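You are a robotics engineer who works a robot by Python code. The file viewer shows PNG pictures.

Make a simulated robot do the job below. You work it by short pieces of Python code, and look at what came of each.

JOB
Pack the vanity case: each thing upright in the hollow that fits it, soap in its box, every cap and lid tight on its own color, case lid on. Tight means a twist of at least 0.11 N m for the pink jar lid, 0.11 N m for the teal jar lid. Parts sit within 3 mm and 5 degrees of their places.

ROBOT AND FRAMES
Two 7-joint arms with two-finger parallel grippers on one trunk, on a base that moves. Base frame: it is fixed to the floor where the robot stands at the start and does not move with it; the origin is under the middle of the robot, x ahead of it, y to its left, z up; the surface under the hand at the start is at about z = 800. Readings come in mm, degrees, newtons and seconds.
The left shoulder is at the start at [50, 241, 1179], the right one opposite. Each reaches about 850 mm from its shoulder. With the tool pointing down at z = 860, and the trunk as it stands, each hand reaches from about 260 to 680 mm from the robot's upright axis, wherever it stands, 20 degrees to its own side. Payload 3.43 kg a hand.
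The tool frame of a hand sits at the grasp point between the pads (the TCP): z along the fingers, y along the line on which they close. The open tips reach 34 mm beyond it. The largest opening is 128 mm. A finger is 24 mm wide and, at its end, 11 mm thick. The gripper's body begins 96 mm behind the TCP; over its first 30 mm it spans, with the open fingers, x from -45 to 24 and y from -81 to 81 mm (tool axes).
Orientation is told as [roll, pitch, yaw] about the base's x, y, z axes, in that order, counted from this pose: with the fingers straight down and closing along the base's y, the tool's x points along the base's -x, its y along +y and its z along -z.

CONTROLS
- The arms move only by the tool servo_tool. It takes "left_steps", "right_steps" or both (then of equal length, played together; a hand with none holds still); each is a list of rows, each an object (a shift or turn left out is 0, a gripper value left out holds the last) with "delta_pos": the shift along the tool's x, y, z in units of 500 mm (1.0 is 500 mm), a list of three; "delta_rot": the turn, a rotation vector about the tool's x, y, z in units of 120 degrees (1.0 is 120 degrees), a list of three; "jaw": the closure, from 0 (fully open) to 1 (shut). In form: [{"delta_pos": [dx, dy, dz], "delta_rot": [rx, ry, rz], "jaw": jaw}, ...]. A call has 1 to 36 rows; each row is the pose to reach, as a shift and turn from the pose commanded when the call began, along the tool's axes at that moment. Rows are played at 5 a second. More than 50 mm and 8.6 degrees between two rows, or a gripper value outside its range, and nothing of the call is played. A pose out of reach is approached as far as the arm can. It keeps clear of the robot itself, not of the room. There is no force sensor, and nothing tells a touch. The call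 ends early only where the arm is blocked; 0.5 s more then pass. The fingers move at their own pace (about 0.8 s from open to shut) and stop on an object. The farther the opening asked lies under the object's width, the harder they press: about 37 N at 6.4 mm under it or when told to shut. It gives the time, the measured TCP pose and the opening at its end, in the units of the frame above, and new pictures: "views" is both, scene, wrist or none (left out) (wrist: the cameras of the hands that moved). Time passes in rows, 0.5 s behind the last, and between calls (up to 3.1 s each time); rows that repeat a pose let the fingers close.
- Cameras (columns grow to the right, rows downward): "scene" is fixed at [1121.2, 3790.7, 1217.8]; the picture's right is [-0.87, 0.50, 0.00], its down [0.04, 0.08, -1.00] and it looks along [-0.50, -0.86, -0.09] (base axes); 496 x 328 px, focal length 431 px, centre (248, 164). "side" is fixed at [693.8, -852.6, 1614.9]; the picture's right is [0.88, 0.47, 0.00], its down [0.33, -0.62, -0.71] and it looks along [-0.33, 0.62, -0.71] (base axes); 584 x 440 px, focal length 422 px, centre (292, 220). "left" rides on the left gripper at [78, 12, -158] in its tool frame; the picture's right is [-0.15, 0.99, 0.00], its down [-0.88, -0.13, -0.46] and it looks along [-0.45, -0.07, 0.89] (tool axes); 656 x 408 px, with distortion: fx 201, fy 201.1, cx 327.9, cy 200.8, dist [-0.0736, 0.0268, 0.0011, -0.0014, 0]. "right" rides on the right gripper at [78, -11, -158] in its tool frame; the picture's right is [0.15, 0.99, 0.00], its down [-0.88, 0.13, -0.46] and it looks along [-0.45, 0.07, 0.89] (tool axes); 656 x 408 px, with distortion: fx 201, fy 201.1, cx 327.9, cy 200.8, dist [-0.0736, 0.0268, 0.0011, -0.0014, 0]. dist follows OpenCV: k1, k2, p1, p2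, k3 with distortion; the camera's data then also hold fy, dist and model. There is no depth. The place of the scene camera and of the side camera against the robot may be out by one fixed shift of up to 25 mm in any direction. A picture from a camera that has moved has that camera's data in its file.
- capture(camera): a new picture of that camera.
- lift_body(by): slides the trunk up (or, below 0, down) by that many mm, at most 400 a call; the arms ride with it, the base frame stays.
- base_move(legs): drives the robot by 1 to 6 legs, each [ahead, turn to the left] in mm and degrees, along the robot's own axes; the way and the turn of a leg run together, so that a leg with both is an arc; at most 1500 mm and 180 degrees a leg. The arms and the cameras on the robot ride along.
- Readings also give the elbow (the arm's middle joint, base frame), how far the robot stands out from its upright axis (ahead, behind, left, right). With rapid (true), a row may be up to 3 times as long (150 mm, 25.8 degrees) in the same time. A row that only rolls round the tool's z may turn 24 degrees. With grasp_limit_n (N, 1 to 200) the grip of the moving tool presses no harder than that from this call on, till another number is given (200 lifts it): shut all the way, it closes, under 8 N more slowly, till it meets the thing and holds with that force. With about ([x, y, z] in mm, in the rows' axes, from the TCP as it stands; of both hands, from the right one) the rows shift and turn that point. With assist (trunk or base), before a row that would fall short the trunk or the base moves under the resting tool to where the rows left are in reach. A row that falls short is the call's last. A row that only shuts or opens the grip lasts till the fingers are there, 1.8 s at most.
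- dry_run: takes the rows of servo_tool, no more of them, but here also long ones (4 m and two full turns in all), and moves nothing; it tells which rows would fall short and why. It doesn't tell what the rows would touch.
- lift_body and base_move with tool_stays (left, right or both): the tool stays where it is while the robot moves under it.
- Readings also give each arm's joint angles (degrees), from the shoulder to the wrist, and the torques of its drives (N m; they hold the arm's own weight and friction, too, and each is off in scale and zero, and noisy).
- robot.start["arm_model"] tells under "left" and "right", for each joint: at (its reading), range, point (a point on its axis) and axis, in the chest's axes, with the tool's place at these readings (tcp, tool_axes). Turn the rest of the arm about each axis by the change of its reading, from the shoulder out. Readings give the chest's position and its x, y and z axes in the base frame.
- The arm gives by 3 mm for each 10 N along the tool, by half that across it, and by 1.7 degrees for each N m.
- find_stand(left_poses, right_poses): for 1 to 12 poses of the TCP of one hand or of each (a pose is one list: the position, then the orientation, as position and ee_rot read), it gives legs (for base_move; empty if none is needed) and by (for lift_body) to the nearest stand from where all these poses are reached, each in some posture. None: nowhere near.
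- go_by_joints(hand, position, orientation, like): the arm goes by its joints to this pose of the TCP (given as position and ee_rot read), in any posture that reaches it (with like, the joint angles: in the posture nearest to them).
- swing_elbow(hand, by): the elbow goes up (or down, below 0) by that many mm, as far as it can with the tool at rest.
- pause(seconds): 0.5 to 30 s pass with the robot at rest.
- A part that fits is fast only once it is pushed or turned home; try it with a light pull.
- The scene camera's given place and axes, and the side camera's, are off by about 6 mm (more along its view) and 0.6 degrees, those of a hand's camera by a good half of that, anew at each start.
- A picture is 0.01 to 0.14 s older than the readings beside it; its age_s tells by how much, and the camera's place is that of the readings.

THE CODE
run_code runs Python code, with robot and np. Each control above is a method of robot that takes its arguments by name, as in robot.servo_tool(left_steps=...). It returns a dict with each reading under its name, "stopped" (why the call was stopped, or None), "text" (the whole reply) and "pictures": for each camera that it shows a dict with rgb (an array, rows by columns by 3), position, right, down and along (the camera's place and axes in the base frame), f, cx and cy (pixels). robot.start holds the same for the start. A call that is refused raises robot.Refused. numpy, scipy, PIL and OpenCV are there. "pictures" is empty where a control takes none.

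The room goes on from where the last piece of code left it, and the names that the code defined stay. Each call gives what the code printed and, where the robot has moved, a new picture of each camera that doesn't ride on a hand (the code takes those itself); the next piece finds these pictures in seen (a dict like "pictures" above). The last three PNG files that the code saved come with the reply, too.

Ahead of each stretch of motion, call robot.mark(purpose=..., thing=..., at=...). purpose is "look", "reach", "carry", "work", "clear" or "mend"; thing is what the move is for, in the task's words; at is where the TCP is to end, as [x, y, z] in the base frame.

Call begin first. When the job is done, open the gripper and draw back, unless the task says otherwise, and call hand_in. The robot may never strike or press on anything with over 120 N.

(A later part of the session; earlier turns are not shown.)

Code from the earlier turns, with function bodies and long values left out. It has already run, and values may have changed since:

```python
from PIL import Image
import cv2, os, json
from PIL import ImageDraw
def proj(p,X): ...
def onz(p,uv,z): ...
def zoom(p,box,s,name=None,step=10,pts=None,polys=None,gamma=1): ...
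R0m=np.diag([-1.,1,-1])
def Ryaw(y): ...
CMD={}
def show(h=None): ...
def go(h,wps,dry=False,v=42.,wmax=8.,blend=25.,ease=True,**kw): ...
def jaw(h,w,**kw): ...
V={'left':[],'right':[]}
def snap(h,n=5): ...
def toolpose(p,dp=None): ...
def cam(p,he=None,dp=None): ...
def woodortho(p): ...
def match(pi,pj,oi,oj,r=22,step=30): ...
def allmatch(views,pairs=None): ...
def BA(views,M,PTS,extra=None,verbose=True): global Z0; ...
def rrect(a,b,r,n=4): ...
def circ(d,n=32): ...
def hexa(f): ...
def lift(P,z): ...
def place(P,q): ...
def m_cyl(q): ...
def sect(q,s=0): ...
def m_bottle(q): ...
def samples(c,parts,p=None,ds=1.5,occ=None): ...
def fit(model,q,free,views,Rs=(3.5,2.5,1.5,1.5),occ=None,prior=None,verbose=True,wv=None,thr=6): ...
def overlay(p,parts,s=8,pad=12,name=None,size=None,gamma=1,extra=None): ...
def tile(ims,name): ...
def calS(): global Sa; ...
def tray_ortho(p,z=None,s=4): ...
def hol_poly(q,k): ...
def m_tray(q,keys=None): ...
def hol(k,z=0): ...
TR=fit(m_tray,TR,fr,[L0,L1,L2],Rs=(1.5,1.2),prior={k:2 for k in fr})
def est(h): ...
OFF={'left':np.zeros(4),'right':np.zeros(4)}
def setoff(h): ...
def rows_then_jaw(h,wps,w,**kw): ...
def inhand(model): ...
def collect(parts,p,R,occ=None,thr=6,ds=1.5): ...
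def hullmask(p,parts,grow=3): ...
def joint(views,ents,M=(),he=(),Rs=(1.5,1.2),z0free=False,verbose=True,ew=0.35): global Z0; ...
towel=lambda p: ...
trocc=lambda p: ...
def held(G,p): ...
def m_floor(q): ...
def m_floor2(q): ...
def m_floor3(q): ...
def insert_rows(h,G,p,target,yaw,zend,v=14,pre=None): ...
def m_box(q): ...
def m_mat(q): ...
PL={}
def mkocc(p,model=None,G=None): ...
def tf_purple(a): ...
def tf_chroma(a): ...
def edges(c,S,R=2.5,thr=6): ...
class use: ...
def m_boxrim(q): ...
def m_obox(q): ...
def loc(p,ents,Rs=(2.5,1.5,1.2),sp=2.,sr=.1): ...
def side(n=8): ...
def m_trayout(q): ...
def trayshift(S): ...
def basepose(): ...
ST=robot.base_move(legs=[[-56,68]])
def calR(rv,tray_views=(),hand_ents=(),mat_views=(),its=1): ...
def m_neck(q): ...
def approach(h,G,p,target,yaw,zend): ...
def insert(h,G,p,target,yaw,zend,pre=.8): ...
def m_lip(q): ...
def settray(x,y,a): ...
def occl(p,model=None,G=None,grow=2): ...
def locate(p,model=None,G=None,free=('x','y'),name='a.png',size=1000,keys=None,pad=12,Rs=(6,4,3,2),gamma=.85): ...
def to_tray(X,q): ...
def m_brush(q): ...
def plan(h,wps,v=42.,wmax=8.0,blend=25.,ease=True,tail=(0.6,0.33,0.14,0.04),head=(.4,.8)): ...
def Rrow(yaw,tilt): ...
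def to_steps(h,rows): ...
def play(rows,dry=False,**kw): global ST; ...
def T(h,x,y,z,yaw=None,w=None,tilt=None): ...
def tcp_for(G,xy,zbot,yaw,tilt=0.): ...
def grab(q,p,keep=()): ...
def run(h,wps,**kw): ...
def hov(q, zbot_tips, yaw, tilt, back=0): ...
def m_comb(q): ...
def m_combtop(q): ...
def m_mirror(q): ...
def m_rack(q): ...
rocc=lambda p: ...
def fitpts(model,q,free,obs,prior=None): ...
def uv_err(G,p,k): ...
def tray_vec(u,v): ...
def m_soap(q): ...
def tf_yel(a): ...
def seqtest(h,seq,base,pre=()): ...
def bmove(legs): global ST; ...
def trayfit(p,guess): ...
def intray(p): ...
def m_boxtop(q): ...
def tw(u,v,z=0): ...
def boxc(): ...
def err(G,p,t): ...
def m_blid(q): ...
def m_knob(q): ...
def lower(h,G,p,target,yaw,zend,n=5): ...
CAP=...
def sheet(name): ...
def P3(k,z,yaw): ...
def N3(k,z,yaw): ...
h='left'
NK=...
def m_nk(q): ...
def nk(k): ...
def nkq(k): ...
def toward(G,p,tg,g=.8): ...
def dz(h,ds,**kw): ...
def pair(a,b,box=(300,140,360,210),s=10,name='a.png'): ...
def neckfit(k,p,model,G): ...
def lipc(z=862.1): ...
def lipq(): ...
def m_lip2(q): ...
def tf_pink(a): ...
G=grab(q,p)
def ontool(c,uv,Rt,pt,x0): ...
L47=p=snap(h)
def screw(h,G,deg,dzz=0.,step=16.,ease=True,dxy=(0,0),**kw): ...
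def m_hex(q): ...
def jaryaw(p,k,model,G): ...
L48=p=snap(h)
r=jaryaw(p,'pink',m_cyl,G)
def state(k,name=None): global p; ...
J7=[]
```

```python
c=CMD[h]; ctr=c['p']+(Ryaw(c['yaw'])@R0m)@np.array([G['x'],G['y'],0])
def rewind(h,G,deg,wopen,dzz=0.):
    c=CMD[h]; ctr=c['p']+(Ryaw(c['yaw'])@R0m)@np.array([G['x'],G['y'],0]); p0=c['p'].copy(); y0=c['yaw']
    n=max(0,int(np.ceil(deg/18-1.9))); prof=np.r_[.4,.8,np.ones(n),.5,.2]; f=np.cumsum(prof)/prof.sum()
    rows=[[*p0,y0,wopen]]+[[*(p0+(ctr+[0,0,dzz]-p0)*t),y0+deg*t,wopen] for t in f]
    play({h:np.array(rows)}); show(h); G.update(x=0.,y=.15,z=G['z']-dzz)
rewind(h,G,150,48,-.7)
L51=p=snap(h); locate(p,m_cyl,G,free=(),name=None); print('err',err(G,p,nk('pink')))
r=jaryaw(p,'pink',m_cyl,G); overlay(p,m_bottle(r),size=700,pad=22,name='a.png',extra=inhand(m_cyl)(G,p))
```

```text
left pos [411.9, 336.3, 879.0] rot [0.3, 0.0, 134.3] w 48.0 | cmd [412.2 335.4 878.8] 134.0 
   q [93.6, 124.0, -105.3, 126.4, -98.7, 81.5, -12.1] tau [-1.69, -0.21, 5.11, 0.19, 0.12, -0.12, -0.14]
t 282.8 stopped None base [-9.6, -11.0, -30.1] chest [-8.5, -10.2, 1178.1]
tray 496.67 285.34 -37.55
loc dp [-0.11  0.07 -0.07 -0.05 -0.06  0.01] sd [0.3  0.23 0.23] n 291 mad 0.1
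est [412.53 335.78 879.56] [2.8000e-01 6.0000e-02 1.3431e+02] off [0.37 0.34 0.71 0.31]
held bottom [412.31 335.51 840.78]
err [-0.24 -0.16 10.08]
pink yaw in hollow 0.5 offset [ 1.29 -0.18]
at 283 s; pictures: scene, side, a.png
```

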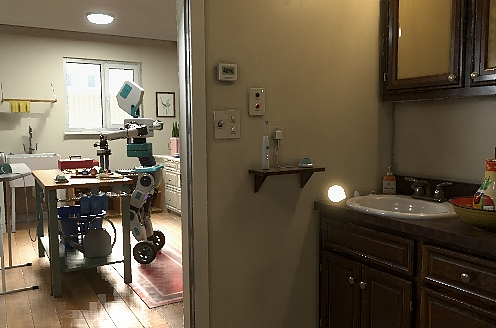

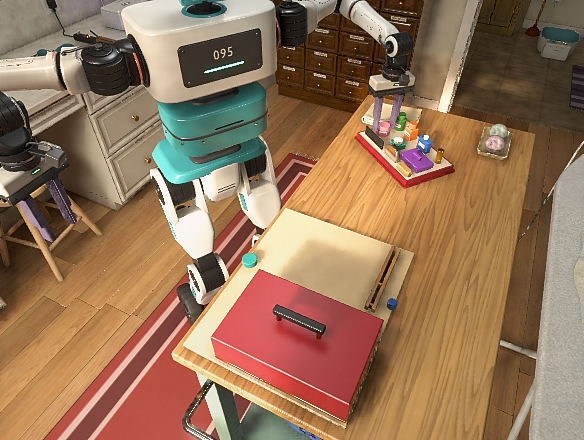

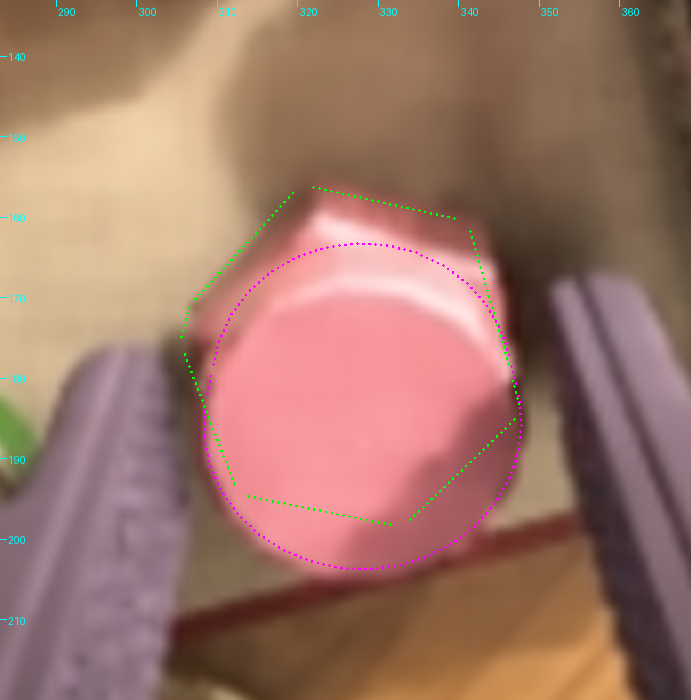

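```python
jaw(h,0,grasp_limit_n=14); show(h)
J7=[ST[h+'_joint torques'][6]]
for i in range(5):
    screw(h,G,24,-.2,step=12,ease=False); J7.append(ST[h+'_joint torques'][6])
    pp=state('pink')
    if abs(J7[-1]+.1)>.2 or abs(TR['a']+37.4)>.8: break
print(J7); L52=p; r=jaryaw(p,'pink',m_cyl,G); overlay(p,m_bottle(r),size=700,pad=22,name='a.png',extra=inhand(m_cyl)(G,p))
```

```text
left pos [411.9, 336.7, 879.0] rot [0.2, 0.0, 133.9] w 39.2 | cmd [412.2 335.4 878.8] 134.0 
   q [93.5, 124.0, -105.2, 126.4, -98.7, 81.4, -12.8] tau [-0.94, 0.16, 5.19, 0.69, 0.11, -0.08, -0.1]
t 284.3 stopped None base [-9.6, -11.1, -30.1] chest [-8.4, -10.3, 1178.0]
left pos [411.6, 336.4, 878.7] rot [0.2, -0.1, 109.8] w 39.2 | cmd [412.2 335.4 878.6] 110.0 
   q [91.2, 123.8, -103.4, 126.8, -98.0, 80.6, -36.3] tau [-0.88, -0.31, 4.97, 1.34, 0.34, -0.45, -0.16]
t 285.2 stopped None base [-9.6, -11.1, -30.1] chest [-8.4, -11.3, 1174.6]
tray 495.16 285.62 -37.46
loc dp [-0.4   0.36  0.37 -0.05 -0.05 -0.01] sd [0.17 0.15 0.23] n 315 mad 0.07
est [411.15 336.24 879.14] [ 1.0000e-01 -6.0000e-02  1.0976e+02] off [-1.04  0.86  0.49 -0.24]
held bottom [410.94 336.21 840.37]
err [-0.07 -0.73 10.5 ] j7 -0.16 yaw 110.0
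pink yaw in hollow -3.9 offset [1.05 0.52]
left pos [412.1, 335.6, 877.0] rot [0.3, 0.0, 86.0] w 39.2 | cmd [412.2 335.3 878.4] 86.0 
   q [90.2, 123.5, -103.6, 126.5, -98.1, 79.5, -60.0] tau [-0.88, -0.29, 4.92, 0.64, 0.19, -0.08, -0.06]
t 286.4 stopped None base [-9.6, -11.1, -30.1] chest [-8.7, -9.0, 1177.8]
tray 495.69 285.12 -37.43
loc dp [-0.03  0.02  0.55 -0.04 -0.01  0.01] sd [0.16 0.14 0.26] n 306 mad 0.07
est [412.05 335.87 879.03] [ 0.28  0.09 85.96] off [-0.15  0.54  0.58 -0.04]
held bottom [411.71 335.83 840.25]
err [-0.19 -1.03 10.61] j7 -0.06 yaw 86.0
pink yaw in hollow -0.4 offset [-0.37 -1.31]
left pos [412.3, 335.6, 876.9] rot [0.3, 0.1, 62.1] w 39.2 | cmd [412.2 335.3 878.2] 62.0 
   q [89.2, 123.4, -102.7, 126.6, -97.6, 79.2, -83.9] tau [-1.06, -0.24, 5.21, 0.57, 0.1, -0.09, -0.03]
t 287.4 stopped None base [-9.6, -11.1, -30.1] chest [-8.6, -10.3, 1175.4]
tray 495.97 284.74 -37.39
loc dp [ 0.1  -0.11  1.17 -0.04 -0.02 -0.  ] sd [0.17 0.14 0.33] n 247 mad 0.1
est [412.45 335.31 878.95] [ 0.21  0.16 62.09] off [0.27 0.04 0.7  0.09]
held bottom [412.15 335.35 840.18]
err [-0.36 -1.11 10.68] j7 -0.03 yaw 62.0
pink yaw in hollow -0.8 offset [-2.22  0.42]
left pos [412.5, 335.5, 876.7] rot [0.2, 0.1, 38.1] w 39.2 | cmd [412.1 335.2 878. ] 38.0 
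   q [87.6, 123.2, -101.7, 126.6, -97.2, 78.4, -107.7] tau [-1.26, 0.69, 4.95, 0.33, 0.1, 0.14, -0.05]
t 288.5 stopped None base [-9.6, -11.1, -30.1] chest [-8.0, -10.8, 1176.0]
tray 496.38 284.66 -37.47
loc dp [ 0.   -0.    0.3  -0.01 -0.   -0.  ] sd [0.15 0.12 0.96] n 189 mad 0.06
est [412.84 335.15 877.78] [ 0.15  0.09 38.03] off [ 0.7  -0.07 -0.27  0.03]
held bottom [412.64 335.31 839.  ]
err [-0.43 -1.05 11.86] j7 -0.05 yaw 38.0
pink yaw in hollow 0.2 offset [-1.49 -0.49]
left pos [412.6, 335.3, 876.6] rot [0.1, 0.1, 14.1] w 39.2 | cmd [412.1 335.2 877.8] 14.0 
   q [87.0, 123.0, -101.8, 126.6, -97.3, 77.8, -131.7] tau [-1.59, 0.09, 5.67, 0.42, 0.1, 0.11, 0.0]
t 289.4 stopped None base [-9.6, -11.1, -30.1] chest [-7.8, -11.5, 1176.5]
tray 497.2 284.88 -37.4
loc dp [-0.    0.   -0.    0.    0.    0.01] sd [0.14 0.18 0.99] n 184 mad 0.04
est [413.55 334.93 877.72] [ 0.13  0.1  13.99] off [ 1.47 -0.26 -0.13 -0.01]
held bottom [413.43 335.15 838.95]
err [-0.62 -0.86 11.92] j7 0.0 yaw 14.0
pink yaw in hollow -1.5 offset [-1.62 -0.04]
[-0.1, -0.16, -0.06, -0.03, -0.05, 0.0]
pink yaw in hollow -1.5 offset [-1.62 -0.04]
at 289 s; pictures: scene, side, a.png
```

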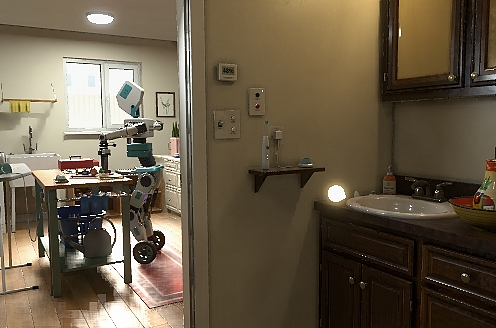

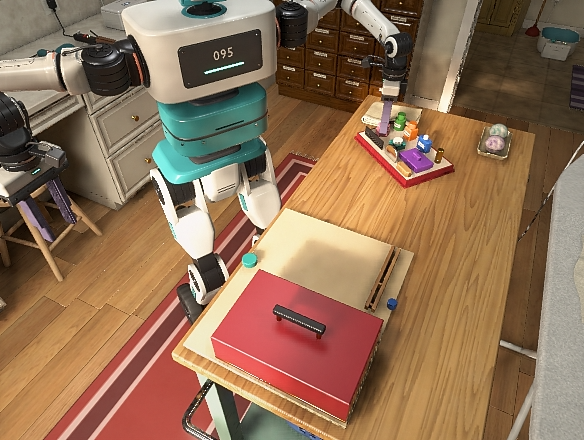

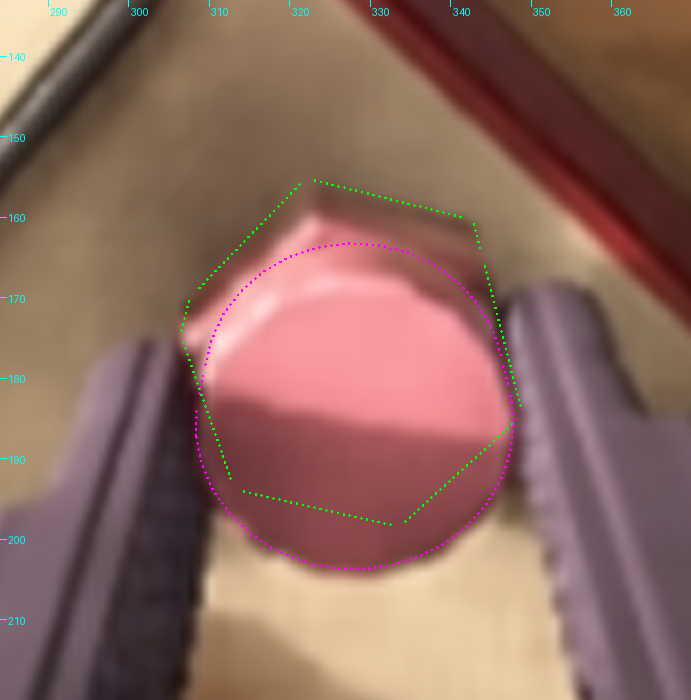

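```python
L=V['left']; print(len(L))
idx=list(range(43,len(L)))
from scipy.ndimage import map_coordinates
def unwrap(p,G,zrel,r0=15,r1=25):
    Rt,pt=toolpose(p); Rl=Rt@R0m; c=cam(p)
    th=np.radians(np.arange(-180,180,.5)); rr=np.arange(r0,r1,.1)
    P_=np.stack([G['x']+rr[:,None]*np.cos(th),G['y']+rr[:,None]*np.sin(th),np.full((len(rr),len(th)),zrel)],-1).reshape(-1,3)@Rl.T+pt
    uv=proj(c,P_); a=np.asarray(c['rgb'],float)
    return np.stack([map_coordinates(a[...,k],[uv[:,1],uv[:,0]],order=3) for k in range(3)],-1).reshape(len(rr),len(th),3)
W=Image.new('RGB',(1440,104*len(idx)))
for j,i in enumerate(idx):
    g=dict(x=-1.1,y=.15,z=-39.47) if i<=50 else dict(x=0,y=.15,z=-38.8)
    u=unwrap(L[i],g,g['z']+14); im=Image.fromarray(np.clip(u,0,255).astype(np.uint8)).resize((1440,100),Image.BICUBIC); ImageDraw.Draw(im).text((2,2),'L%d yaw %.0f'%(i,L[i]['cmd']['yaw']),fill=(0,255,255)); W.paste(im,(0,104*j))
W.save('a.png')
```

```text
57
at 289 s; pictures: a.png
```

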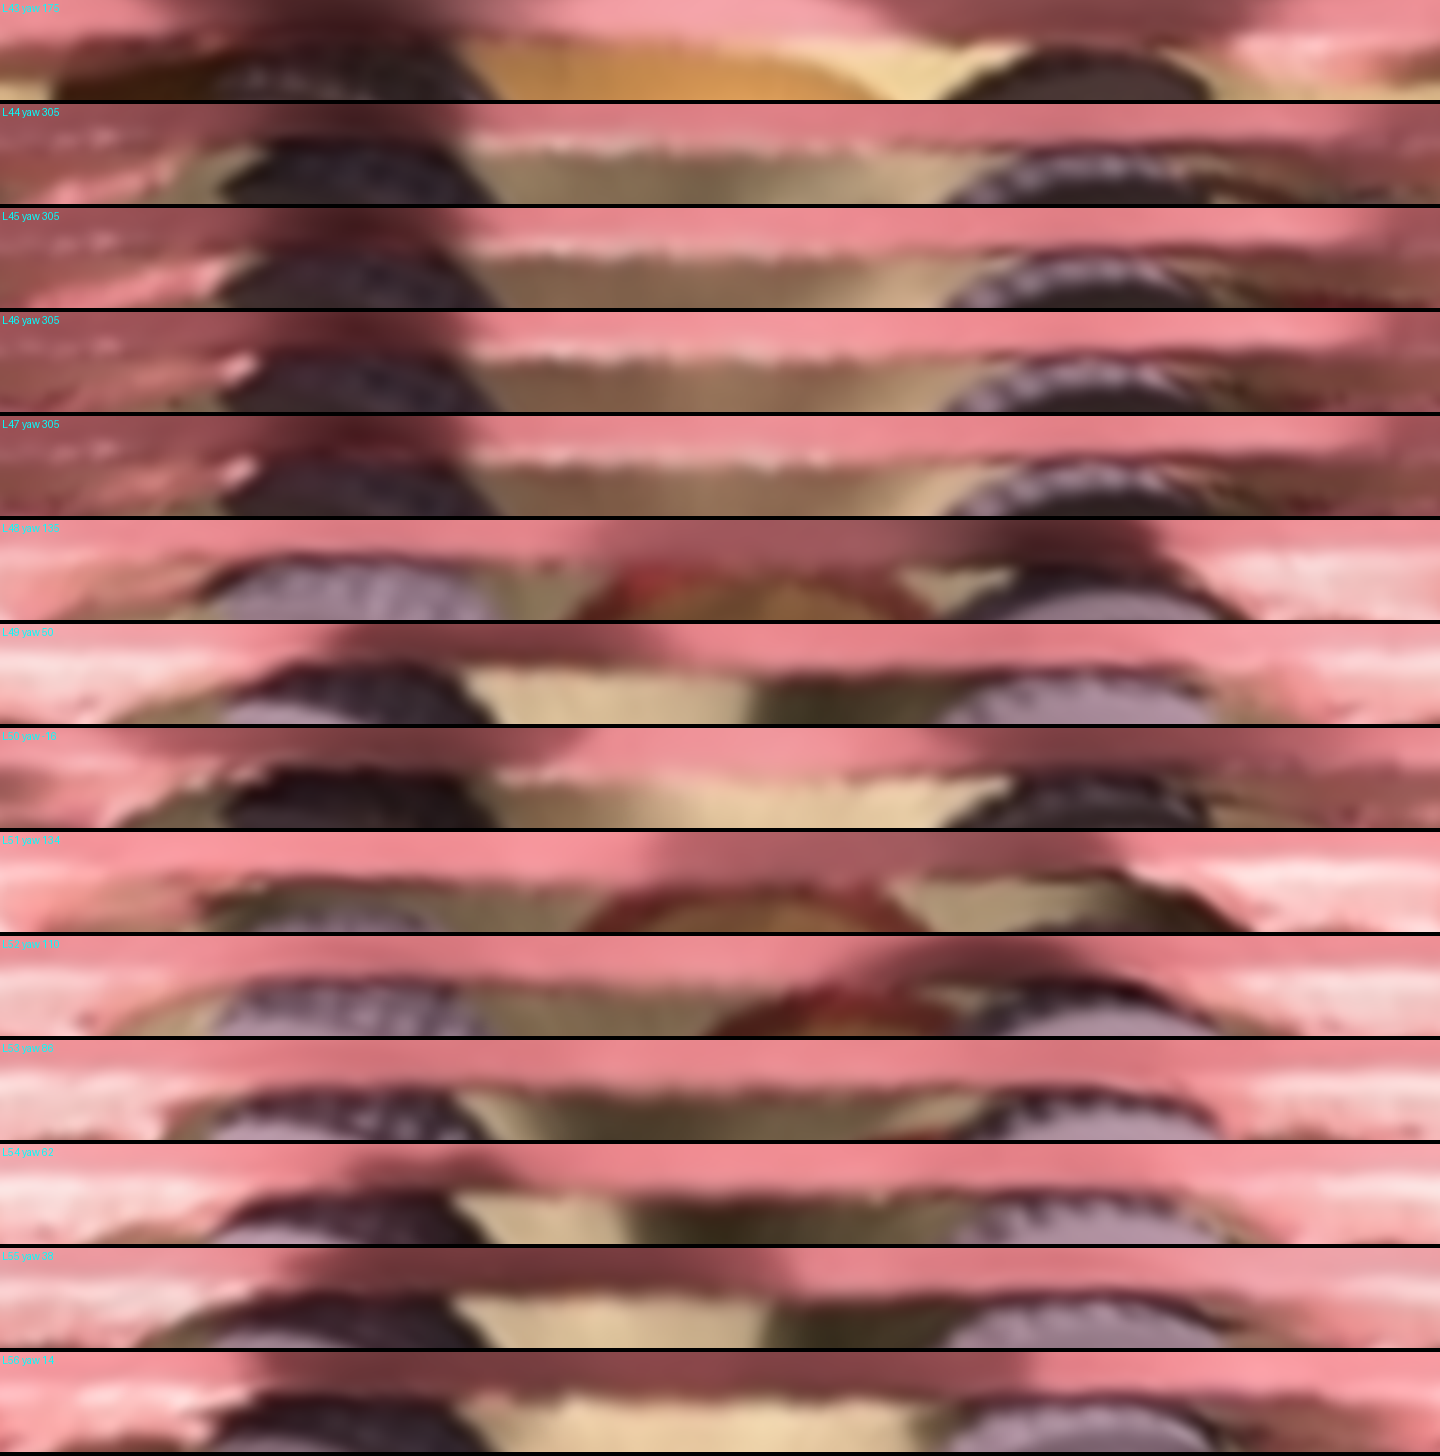

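```python
screw(h,G,6,0,step=2,ease=False,grasp_limit_n=200)
L57=state('pink','a.png')
```

```text
left pos [411.1, 335.5, 877.3] rot [0.1, 0.2, 8.0] w 38.7 | cmd [412.1 335.2 877.8] 8.0 
   q [86.2, 123.0, -101.4, 126.7, -97.1, 77.3, -137.5] tau [-0.43, 0.07, 4.94, 0.82, 0.43, -0.06, -0.21]
t 290.5 stopped None base [-9.6, -11.0, -30.1] chest [-7.8, -11.4, 1176.5]
tray 495.43 285.28 -37.09
loc dp [-0.  0. -0.  0.  0.  0.] sd [0.13 0.21 0.98] n 184 mad 0.04
est [411.61 334.89 877.77] [0.05 0.26 8.05] off [-0.46 -0.3  -0.08  0.05]
held bottom [411.41 335.04 839.  ]
err [-0.67 -0.83 11.87] j7 -0.21 yaw 8.0
pink yaw in hollow -0.8 offset [-1.43  0.66]
at 291 s; pictures: scene, side, a.png
```

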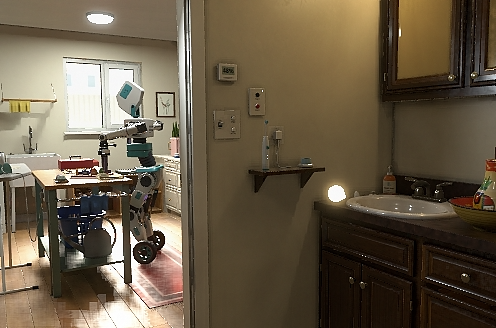

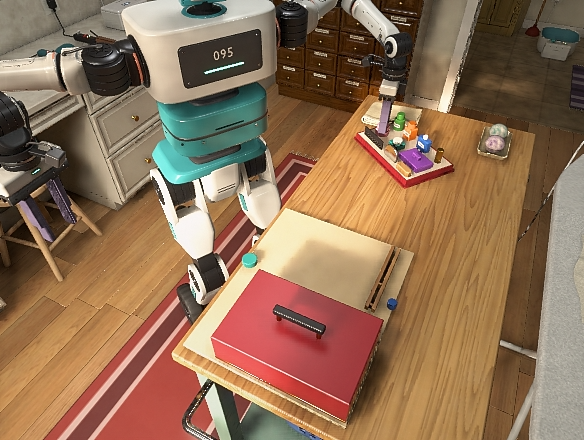

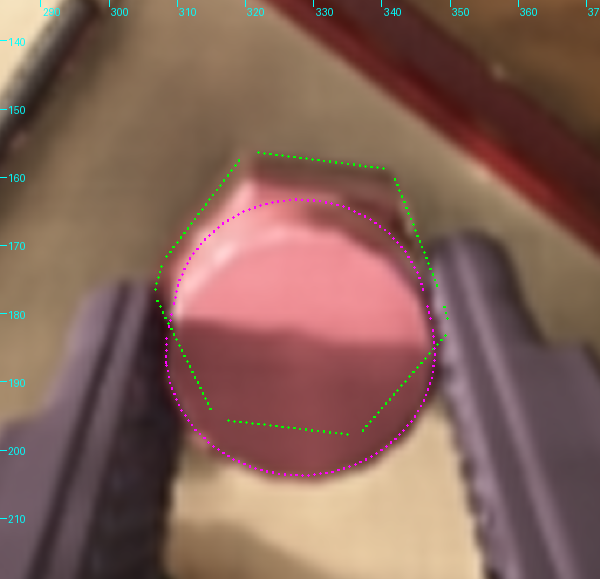

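```python
J7=[]
for i in range(4):
    screw(h,G,8,-.05,step=4,ease=False); J7.append(ST[h+'_joint torques'][6])
    pp=state('pink')
    if J7[-1]<-.36 or abs(TR['a']+37.3)>1.: break
print(J7); r=jaryaw(p,'pink',m_cyl,G); overlay(p,m_bottle(r),size=600,pad=22,name='a.png',extra=inhand(m_cyl)(G,p))
```

```text
left pos [411.0, 335.2, 877.4] rot [0.0, 0.3, 0.2] w 38.7 | cmd [412.  335.2 877.8] 0.0 
   q [85.3, 122.8, -100.9, 126.7, -96.7, 76.9, -145.3] tau [-1.3, 0.21, 5.58, 0.45, 0.01, -0.15, -0.13]
t 291.8 stopped None base [-9.6, -11.1, -30.1] chest [-7.8, -11.5, 1176.5]
tray 495.44 284.55 -37.13
loc dp [-0. -0. -0.  0. -0. -0.] sd [0.13 0.25 0.98] n 179 mad 0.05
est [411.66 334.15 877.73] [-0.02  0.32  0.12] off [-0.39 -1.04 -0.06  0.12]
held bottom [411.44 334.29 838.96]
err [-0.71 -0.75 11.9 ] j7 -0.13 yaw 0.0
pink yaw in hollow 0.6 offset [-1.48 -0.94]
left pos [410.9, 335.4, 877.4] rot [-0.3, 0.2, -8.1] w 38.7 | cmd [412.  335.2 877.7] -8.0 
   q [86.9, 123.1, -102.3, 126.5, -97.3, 76.9, -153.9] tau [-1.52, 0.09, 5.48, 0.57, 0.04, -0.02, -0.1]
t 292.6 stopped None base [-9.6, -11.0, -30.1] chest [-9.4, -11.6, 1179.5]
tray 495.08 284.52 -37.21
loc dp [ 0.  0. -0. -0. -0.  0.] sd [0.13 0.3  0.96] n 156 mad 0.06
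est [411.2  334.47 877.74] [-0.31  0.14 -8.1 ] off [-0.83 -0.72 -0.01 -0.1 ]
held bottom [411.1  334.42 838.96]
err [-0.64 -0.75 11.9 ] j7 -0.1 yaw -8.0
pink yaw in hollow -0.5 offset [-1.45  0.73]
left pos [410.8, 335.1, 877.3] rot [0.1, 0.0, -16.0] w 38.7 | cmd [412.  335.2 877.7] -16.0 
   q [85.8, 122.9, -101.8, 126.7, -97.4, 76.4, -161.3] tau [-1.41, 0.91, 5.46, 0.77, -0.26, 0.07, -0.11]
t 293.3 stopped None base [-9.6, -11.1, -30.1] chest [-9.4, -11.6, 1179.4]
tray 495.5 284.74 -37.25
loc dp [-0.  0. -0. -0. -0.  0.] sd [0.14 0.34 0.95] n 128 mad 0.07
est [411.44 334.46 877.82] [  0.03   0.03 -15.95] off [-0.57 -0.73  0.13  0.05]
held bottom [411.46 334.63 839.05]
err [-0.61 -0.64 11.81] j7 -0.11 yaw -16.0
pink yaw in hollow -0.6 offset [-1.31  0.72]
left pos [411.5, 335.6, 877.3] rot [-0.3, 0.1, -23.8] w 38.7 | cmd [412.  335.2 877.6] -24.0 
   q [86.7, 122.9, -102.4, 126.3, -97.3, 76.8, -169.7] tau [-1.07, 1.48, 5.71, -0.28, -0.3, 0.04, -0.15]
t 294.1 stopped None base [-9.6, -11.1, -30.1] chest [-8.8, -11.1, 1180.1]
tray 495.84 284.88 -37.26
loc dp [-0.  0. -0. -0. -0.  0.] sd [0.15 0.38 0.94] n 115 mad 0.08
est [411.87 334.87 877.83] [ -0.29   0.07 -23.89] off [-0.12 -0.33  0.18  0.11]
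held bottom [411.81 334.84 839.06]
err [-0.57 -0.69 11.81] j7 -0.15 yaw -24.0
pink yaw in hollow -0.2 offset [-1.33  1.09]
[-0.13, -0.1, -0.11, -0.15]
pink yaw in hollow -0.2 offset [-1.33  1.09]
at 294 s; pictures: scene, side, a.png
```

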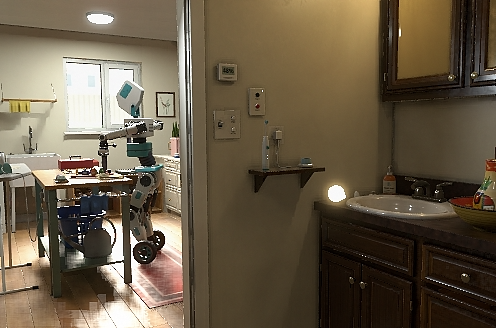

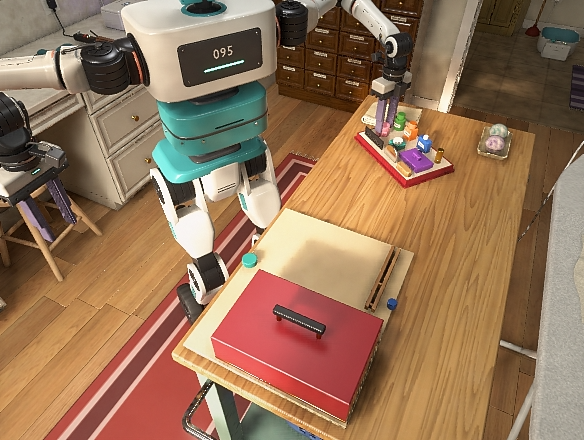

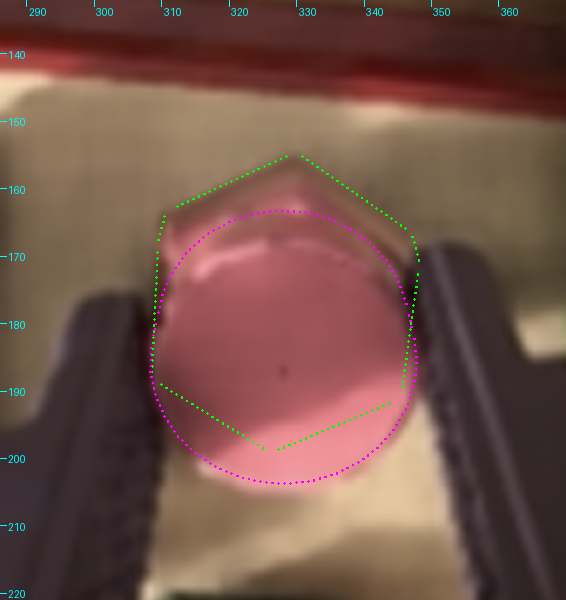

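```python
L=V['left']; print(len(L),[round(L[i]['cmd']['yaw']) for i in range(47,len(L))])
A,B=L[50],L[60]
pair(A,B,box=(295,140,365,215),s=10,name='a.png')
def ecc(A,B,box,mode=cv2.MOTION_AFFINE,s=4):
    def g(p): 
        a=np.asarray(p['rgb'],np.float32).mean(2); return cv2.resize(a,None,fx=s,fy=s,interpolation=cv2.INTER_CUBIC)
    a,b=g(A),g(B); x0,y0,x1,y1=[v*s for v in box]; Wm=np.array([[1,0,x0],[0,1,y0]],np.float32)
    cc,Wm=cv2.findTransformECC(a[y0:y1,x0:x1],b,Wm,mode,(3,300,1e-7),None,5)
    c=np.array([(x1-x0)/2,(y1-y0)/2]); d=(Wm[:,:2]@c+Wm[:,2]-c-[x0,y0])/s
    return round(cc,4),Wm[:,:2].round(4).tolist(),d.round(2)
print('table',ecc(A,B,(200,20,380,110)))
zoom(cam(B),(150,0,500,260),3.5,name='b.png')
```

```text
62 [305, 135, 50, -16, 134, 110, 86, 62, 38, 14, 8, 0, -8, -16, -24]
table (0.9971, [[1.0088000297546387, -0.005200000014156103], [0.009499999694526196, 1.013800024986267]], array([1.79, 0.34]))
at 294 s; pictures: a.png, b.png
```

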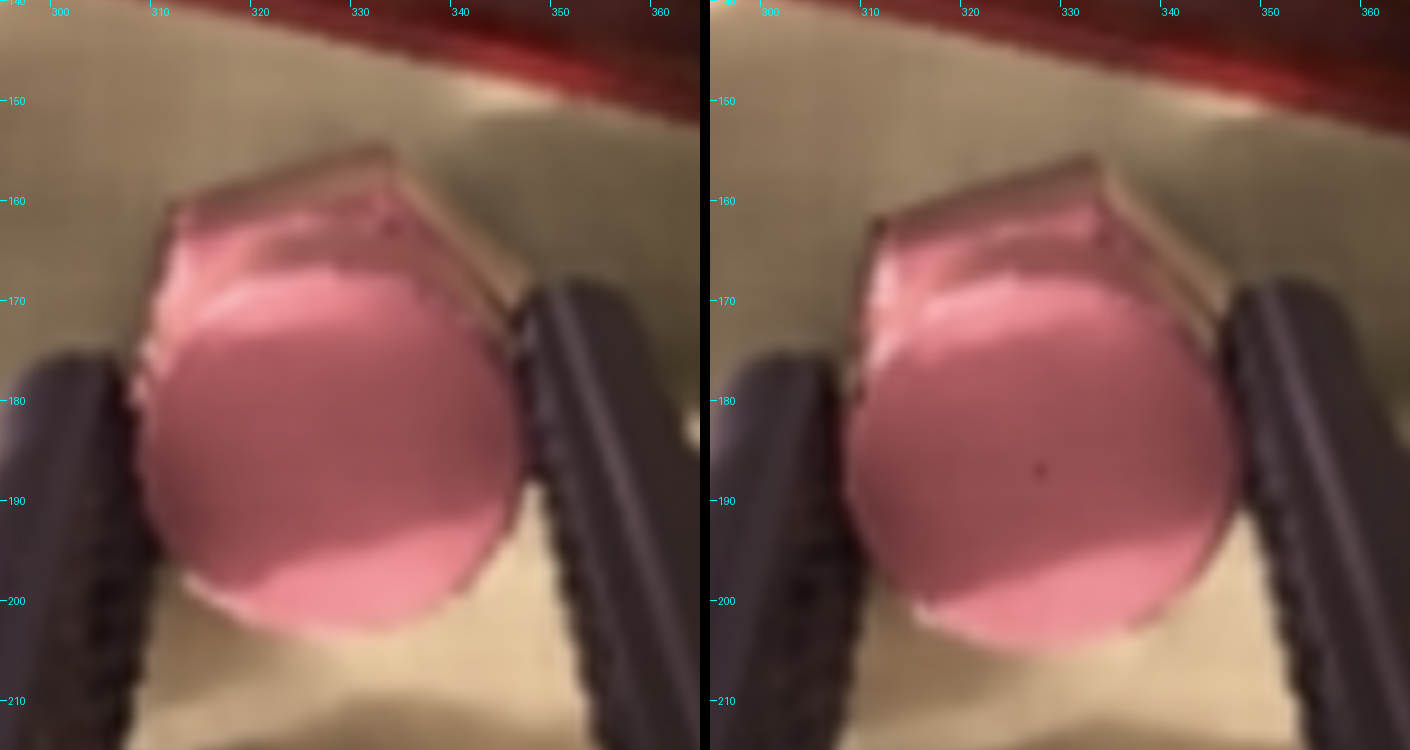

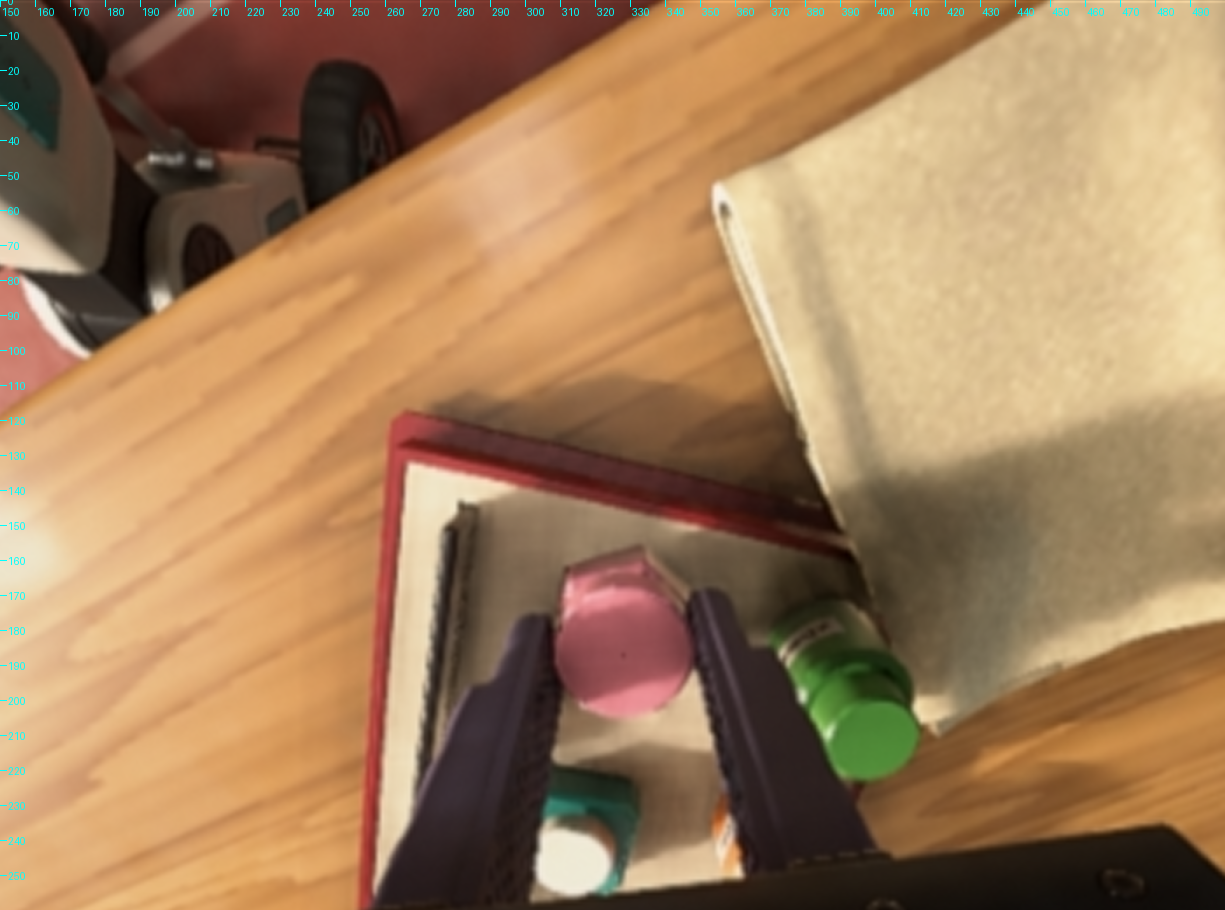

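```python
rewind(h,G,158,48,0.)
jaw(h,0,grasp_limit_n=14); L62=state('pink')
J7=[ST[h+'_joint torques'][6]]
for i in range(7):
    screw(h,G,20,-.2,step=10,ease=False); J7.append(ST[h+'_joint torques'][6])
    pp=state('pink')
    if J7[-1]<-.27 or abs(TR['a']+37.3)>.9: break
print(J7); r=jaryaw(p,'pink',m_cyl,G); overlay(p,m_bottle(r),size=600,pad=22,name='a.png',extra=inhand(m_cyl)(G,p))
```

```text
left pos [412.5, 335.7, 876.9] rot [0.1, -0.2, 134.2] w 47.8 | cmd [412.  335.3 877.6] 134.0 
   q [92.9, 123.8, -105.0, 126.5, -98.8, 81.1, -12.1] tau [-1.68, -0.86, 5.95, 0.52, 0.19, 0.04, -0.09]
t 297.3 stopped None base [-9.6, -11.0, -30.1] chest [-7.9, -10.5, 1176.8]
tray 495.02 284.67 -37.26
loc dp [-0.43  0.09 -0.8  -0.03 -0.03  0.06] sd [0.32 0.23 0.22] n 296 mad 0.09
est [411.27 334.93 878.22] [ 2.3000e-01 -1.0000e-02  1.3382e+02] off [-0.78 -0.41  0.57 -0.18]
held bottom [411.04 334.72 839.44]
err [-0.57 -0.8  11.42] j7 -0.05 yaw 134.0
pink yaw in hollow -0.1 offset [ 1.17 -0.57]
left pos [413.2, 336.0, 877.9] rot [0.4, -0.1, 114.1] w 39.3 | cmd [412.1 335.3 877.4] 114.0 
   q [92.3, 123.4, -104.7, 126.1, -98.4, 80.8, -32.2] tau [-1.16, -0.59, 5.88, 0.33, -0.14, -0.51, -0.07]
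t 299.7 stopped None base [-9.7, -11.0, -30.1] chest [-8.8, -8.7, 1179.0]
tray 496.29 284.98 -37.64
loc dp [-0.32  0.25  0.19 -0.05 -0.07  0.02] sd [0.18 0.16 0.23] n 301 mad 0.09
est [412.96 335.57 878.42] [ 3.1000e-01 -2.0000e-02  1.1411e+02] off [0.88 0.28 0.98 0.11]
held bottom [412.63 335.44 839.65]
err [-0.64 -0.67 11.21] j7 -0.07 yaw 114.0
pink yaw in hollow 4.0 offset [0.64 0.17]
left pos [410.8, 335.2, 877.7] rot [0.3, -0.2, 94.3] w 39.3 | cmd [412.1 335.2 877.2] 94.0 
   q [90.4, 123.4, -103.3, 126.7, -98.0, 80.1, -51.6] tau [-0.91, -0.49, 4.88, 0.93, 0.36, -0.33, -0.09]
t 300.7 stopped None base [-9.6, -11.0, -30.1] chest [-7.8, -9.6, 1174.7]
tray 494.85 285.23 -37.26
loc dp [-0.1   0.07  0.18 -0.02 -0.02  0.  ] sd [0.17 0.14 0.24] n 302 mad 0.05
est [411.12 335.   877.99] [ 0.29 -0.19 94.29] off [-0.97 -0.24  0.74  0.29]
held bottom [410.77 335.11 839.22]
err [-0.58 -0.6  11.64] j7 -0.09 yaw 94.0
pink yaw in hollow -1.3 offset [-0.3  -0.85]
left pos [410.6, 335.2, 877.6] rot [0.2, 0.0, 74.2] w 39.3 | cmd [412.1 335.2 877. ] 74.0 
   q [89.1, 123.5, -102.3, 126.8, -97.5, 79.4, -71.7] tau [-1.16, 0.01, 5.15, 0.45, 0.14, -0.32, -0.25]
t 301.6 stopped None base [-9.6, -11.1, -30.1] chest [-7.3, -9.9, 1172.9]
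tray 494.95 285.59 -37.26
loc dp [-0.    0.03  0.17 -0.04  0.01  0.  ] sd [0.16 0.14 0.29] n 299 mad 0.08
est [411.01 335.41 877.71] [1.600e-01 3.000e-02 7.418e+01] off [-1.08  0.22  0.66  0.18]
held bottom [410.75 335.46 838.94]
err [-0.49 -0.52 11.92] j7 -0.25 yaw 74.0
pink yaw in hollow -0.4 offset [-0.24 -1.32]
left pos [412.0, 335.1, 876.9] rot [0.2, -0.1, 54.5] w 39.5 | cmd [412.1 335.1 876.8] 54.0 
   q [87.8, 123.1, -101.6, 126.7, -97.1, 78.8, -91.1] tau [-1.09, 0.73, 5.22, 0.79, 0.09, -0.03, -0.35]
t 302.4 stopped None base [-9.6, -11.1, -30.1] chest [-7.3, -9.9, 1172.4]
tray 496.73 285.51 -37.61
loc dp [ 0.01  0.02 -0.12 -0.03  0.    0.  ] sd [0.16 0.13 0.35] n 237 mad 0.07
est [412.93 335.24 877.6 ] [ 2.100e-01 -4.000e-02  5.451e+01] off [0.87 0.1  0.75 0.51]
held bottom [412.71 335.43 838.83]
err [-0.68 -0.08 12.04] j7 -0.35 yaw 54.0
pink yaw in hollow 0.5 offset [-0.87 -0.94]
[-0.05, -0.07, -0.09, -0.25, -0.35]
pink yaw in hollow 0.5 offset [-0.87 -0.94]
at 302 s; pictures: scene, side, a.png
```

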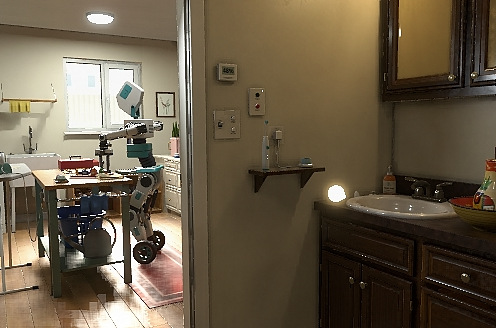

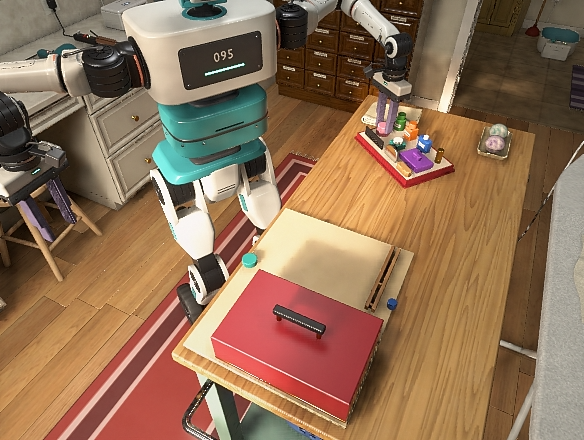

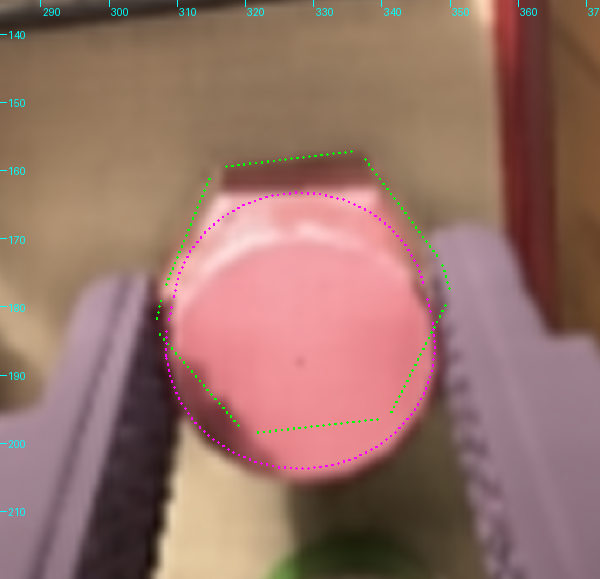

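```python
def edge_dir(p,x0,x1,y0,y1,z,ch=1,sign=1):
    a=np.asarray(cam(p)['rgb'],float)[...,ch]; P_=[]
    for x in range(x0,x1+1):
        ys=np.arange(y0,y1,.1); v=map_coordinates(a,[ys,np.full(len(ys),x)],order=3); g=sign*np.gradient(v); P_.append(onz(cam(p),[x,ys[np.argmax(g)]],z)[:2])
    P_=np.array(P_); u,s,vt=np.linalg.svd(P_-P_.mean(0)); ang=np.degrees(np.arctan2(vt[0,1],vt[0,0]))-TR['a']
    return round(ang,1),round(s[1]/np.sqrt(len(P_)),2)
L=V['left']; print(len(L))
print('now shoulder',edge_dir(p,318,337,160.5,165,839),'hollow',edge_dir(p,319,335,155.5,161,824.8,sign=-1))
print('L49 shoulder',edge_dir(L[49],316,334,158,164.5,839),'hollow',edge_dir(L[49],315,333,153,160,824.8,sign=-1))
print('L48',edge_dir(L[48],324,341,156,165,839))
pair(L[49],p,box=(300,145,360,210),s=11)
```

```text
67
now shoulder (np.float64(176.4), np.float64(0.11)) hollow (np.float64(179.9), np.float64(0.12))
L49 shoulder (np.float64(178.8), np.float64(0.16)) hollow (np.float64(179.4), np.float64(0.13))
L48 (np.float64(-122.7), np.float64(0.16))
at 302 s; pictures: a.png
```

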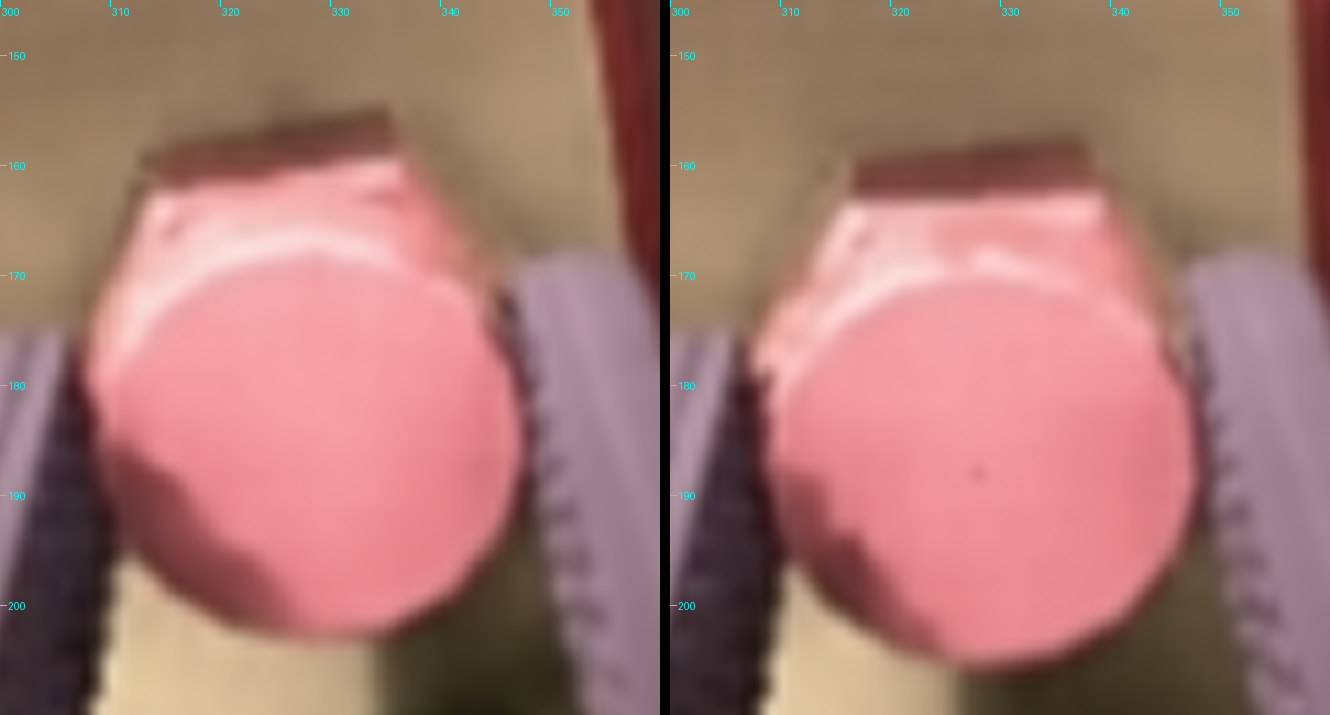

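```python
robot.mark(purpose='clear',thing='pink jar lid',at=[412,335,940])
c=CMD[h]; x,y,z=c['p']; yw=c['yaw']
play({h:np.array([[x,y,z+.3,yw+1.5,0],[x,y,z+.5,yw+3,0],[x,y,z+.5,yw+3,0],[x,y,z+.5,yw+3,50]])}); show(h)
L67=p=snap(h); locate(p,m_cyl,G,free=(),name=None)
print('shoulder',edge_dir(p,318,337,160,166,839))
pair(V['left'][66],p,box=(300,145,360,210),s=9,name='b.png')
PL['pink'][1].update(H=44.5,nd=39,h=31)
q=CAP['teal']; robot.mark(purpose='reach',thing='teal jar lid',at=[q['x'],q['y'],846])
ok=run(h,[(x,y,945,yw+8,52),(460,110,950,100,52),(q['x']+22,q['y']+65,930,145,52),(q['x']-.5,q['y'],878,150,52)],blend=[30,130,60])
L68=p=snap(h); setoff(h)
q2=fit(m_cyl,q,['x','y'],[p],Rs=(2.5,1.5,1.5))
with use(tf_chroma): q3=fit(m_cyl,q,['x','y','d'],[p],Rs=(2.5,1.5,1.5))
overlay(p,m_cyl(q2),size=700,pad=25,name='a.png')
```

```text
left pos [413.6, 334.6, 877.4] rot [0.3, 0.0, 57.1] w 50.2 | cmd [412.1 335.1 877.3] 57.0 
   q [87.7, 123.1, -101.4, 126.7, -97.0, 78.9, -88.6] tau [-0.65, 0.62, 5.15, 0.48, 0.12, -0.01, -0.13]
t 303.7 stopped None base [-9.6, -11.1, -30.1] chest [-7.3, -10.0, 1172.5]
tray 497.69 284.6 -37.57
loc dp [-0.02  0.03  0.09 -0.04 -0.01  0.  ] sd [0.16 0.14 0.34] n 245 mad 0.11
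est [413.96 334.31 878.54] [ 2.50e-01 -2.00e-02  5.71e+01] off [ 1.9  -0.84  1.2   0.1 ]
held bottom [413.69 334.49 839.77]
shoulder (np.float64(179.2), np.float64(0.11))
22 rows: every row is in reach
left pos [301.1, -318.7, 878.1] rot [-0.1, 0.2, 149.9] w 51.1 | cmd [ 302. -318.  878.] 150.0 
   q [83.5, -7.7, -93.8, 72.1, -95.4, 85.3, 80.4] tau [12.79, -0.45, 5.89, 0.52, -0.04, -0.14, -0.02]
t 308.5 stopped None base [-9.6, -11.1, -30.1] chest [-8.4, -10.4, 1175.7]
est [ 301.63 -318.9   877.83] [-1.2000e-01  1.2000e-01  1.4989e+02] off [-0.35 -0.85 -0.17 -0.11]
{'x': 303.05, 'y': -319.34} n [69] rms 0.82
{'x': 302.77, 'y': -318.53, 'd': 36.01} n [70] rms 0.86
at 309 s; pictures: scene, side, b.png, a.png
```

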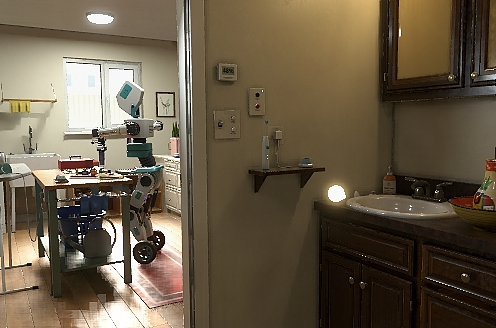

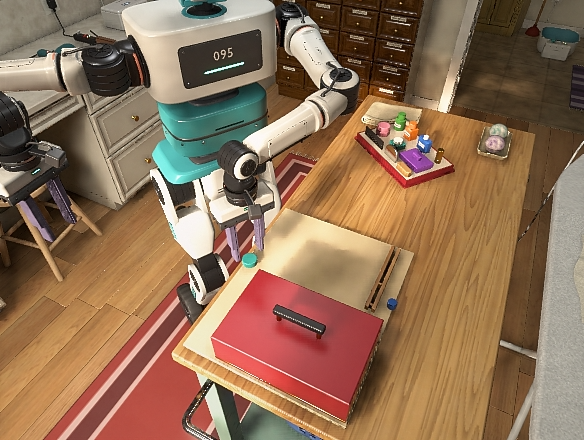

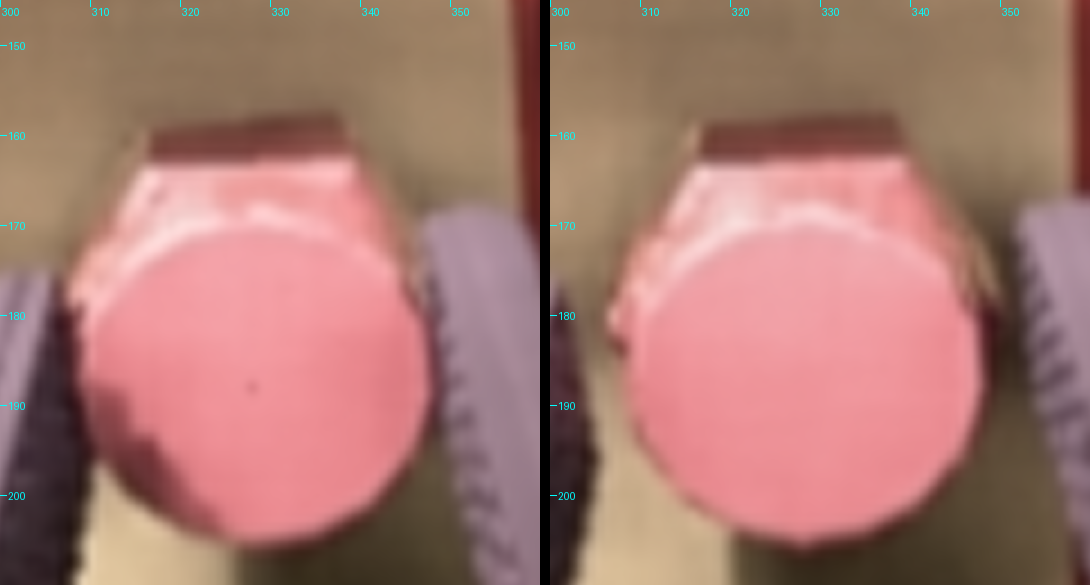

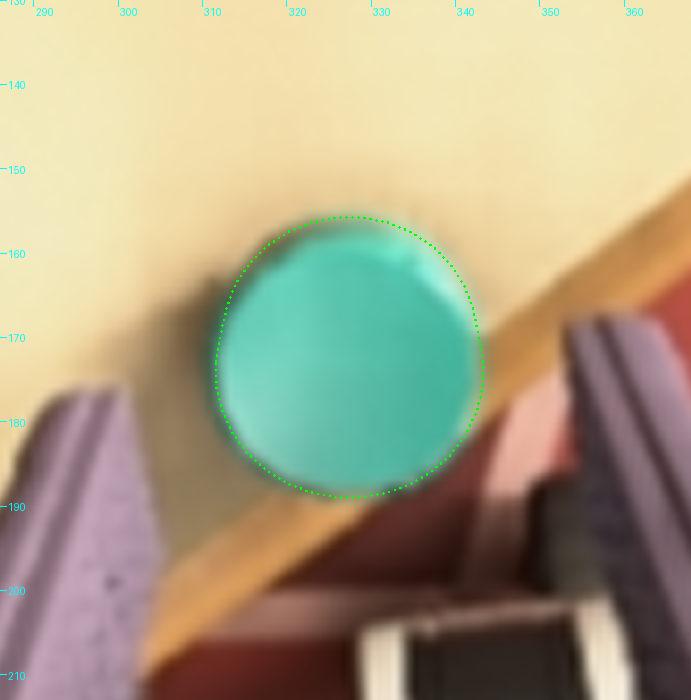

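```python
q.update(x=302.9,y=-318.8,z=808,d=36,h=14)
rows=rows_then_jaw(h,[T(h,q['x'],q['y'],846.3,150,46)],0,v=16)
play({h:rows},grasp_limit_n=15); show(h)
L69=p=snap(h); setoff(h)
G=grab(q,p); print(G); G.update(y=0.15,d=ST['left_gripper_width'])
with use(tf_chroma): joint([],[dict(model=m_cyl,q=G,free=['x'],views=[p],hand=True,ew=1)],Rs=(2,1.5,1.5))
overlay(p,inhand(m_cyl)(G,p),size=600,pad=16,name='b.png')
settray(496,285,-37.4); n=nk('teal'); OFF[h]=np.array([-.5,0,-.5,0.])
wps=[(305,-312,905,153),(440,-20,955,205),T(h,n[0]+2,n[1]-55,945,283),T(h,n[0],n[1],909,295)]
r=go(h,wps,dry=True,blend=[40,130,30])
```

```text
left pos [302.6, -318.0, 848.6] rot [-0.1, 0.1, 149.9] w 35.9 | cmd [ 303.2 -317.9  846.5] 150.1 
   q [80.8, -8.1, -95.9, 70.5, -97.2, 82.7, 79.6] tau [12.95, -1.12, 5.82, 0.21, 0.0, -0.04, -0.09]
t 310.9 stopped None base [-9.6, -11.1, -30.1] chest [-8.4, -10.5, 1175.7]
est [ 302.8  -318.78  848.52] [-1.0000e-01  7.0000e-02  1.4988e+02] off [-0.45 -0.84  2.05 -0.22]
{'x': np.float64(-0.04992872396175212), 'y': np.float64(0.03170903030102325), 'z': np.float64(-40.51539414785963), 'd': 36, 'h': 14, 'a': np.float64(-149.88427517856735), 'ry': np.float64(-0.0658705501153542), 'rx': np.float64(0.09933929057570566)}
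{'x': (0.11, 0.15)} [30]
24 rows: every row is in reach
at 311 s; pictures: scene, side, b.png
```

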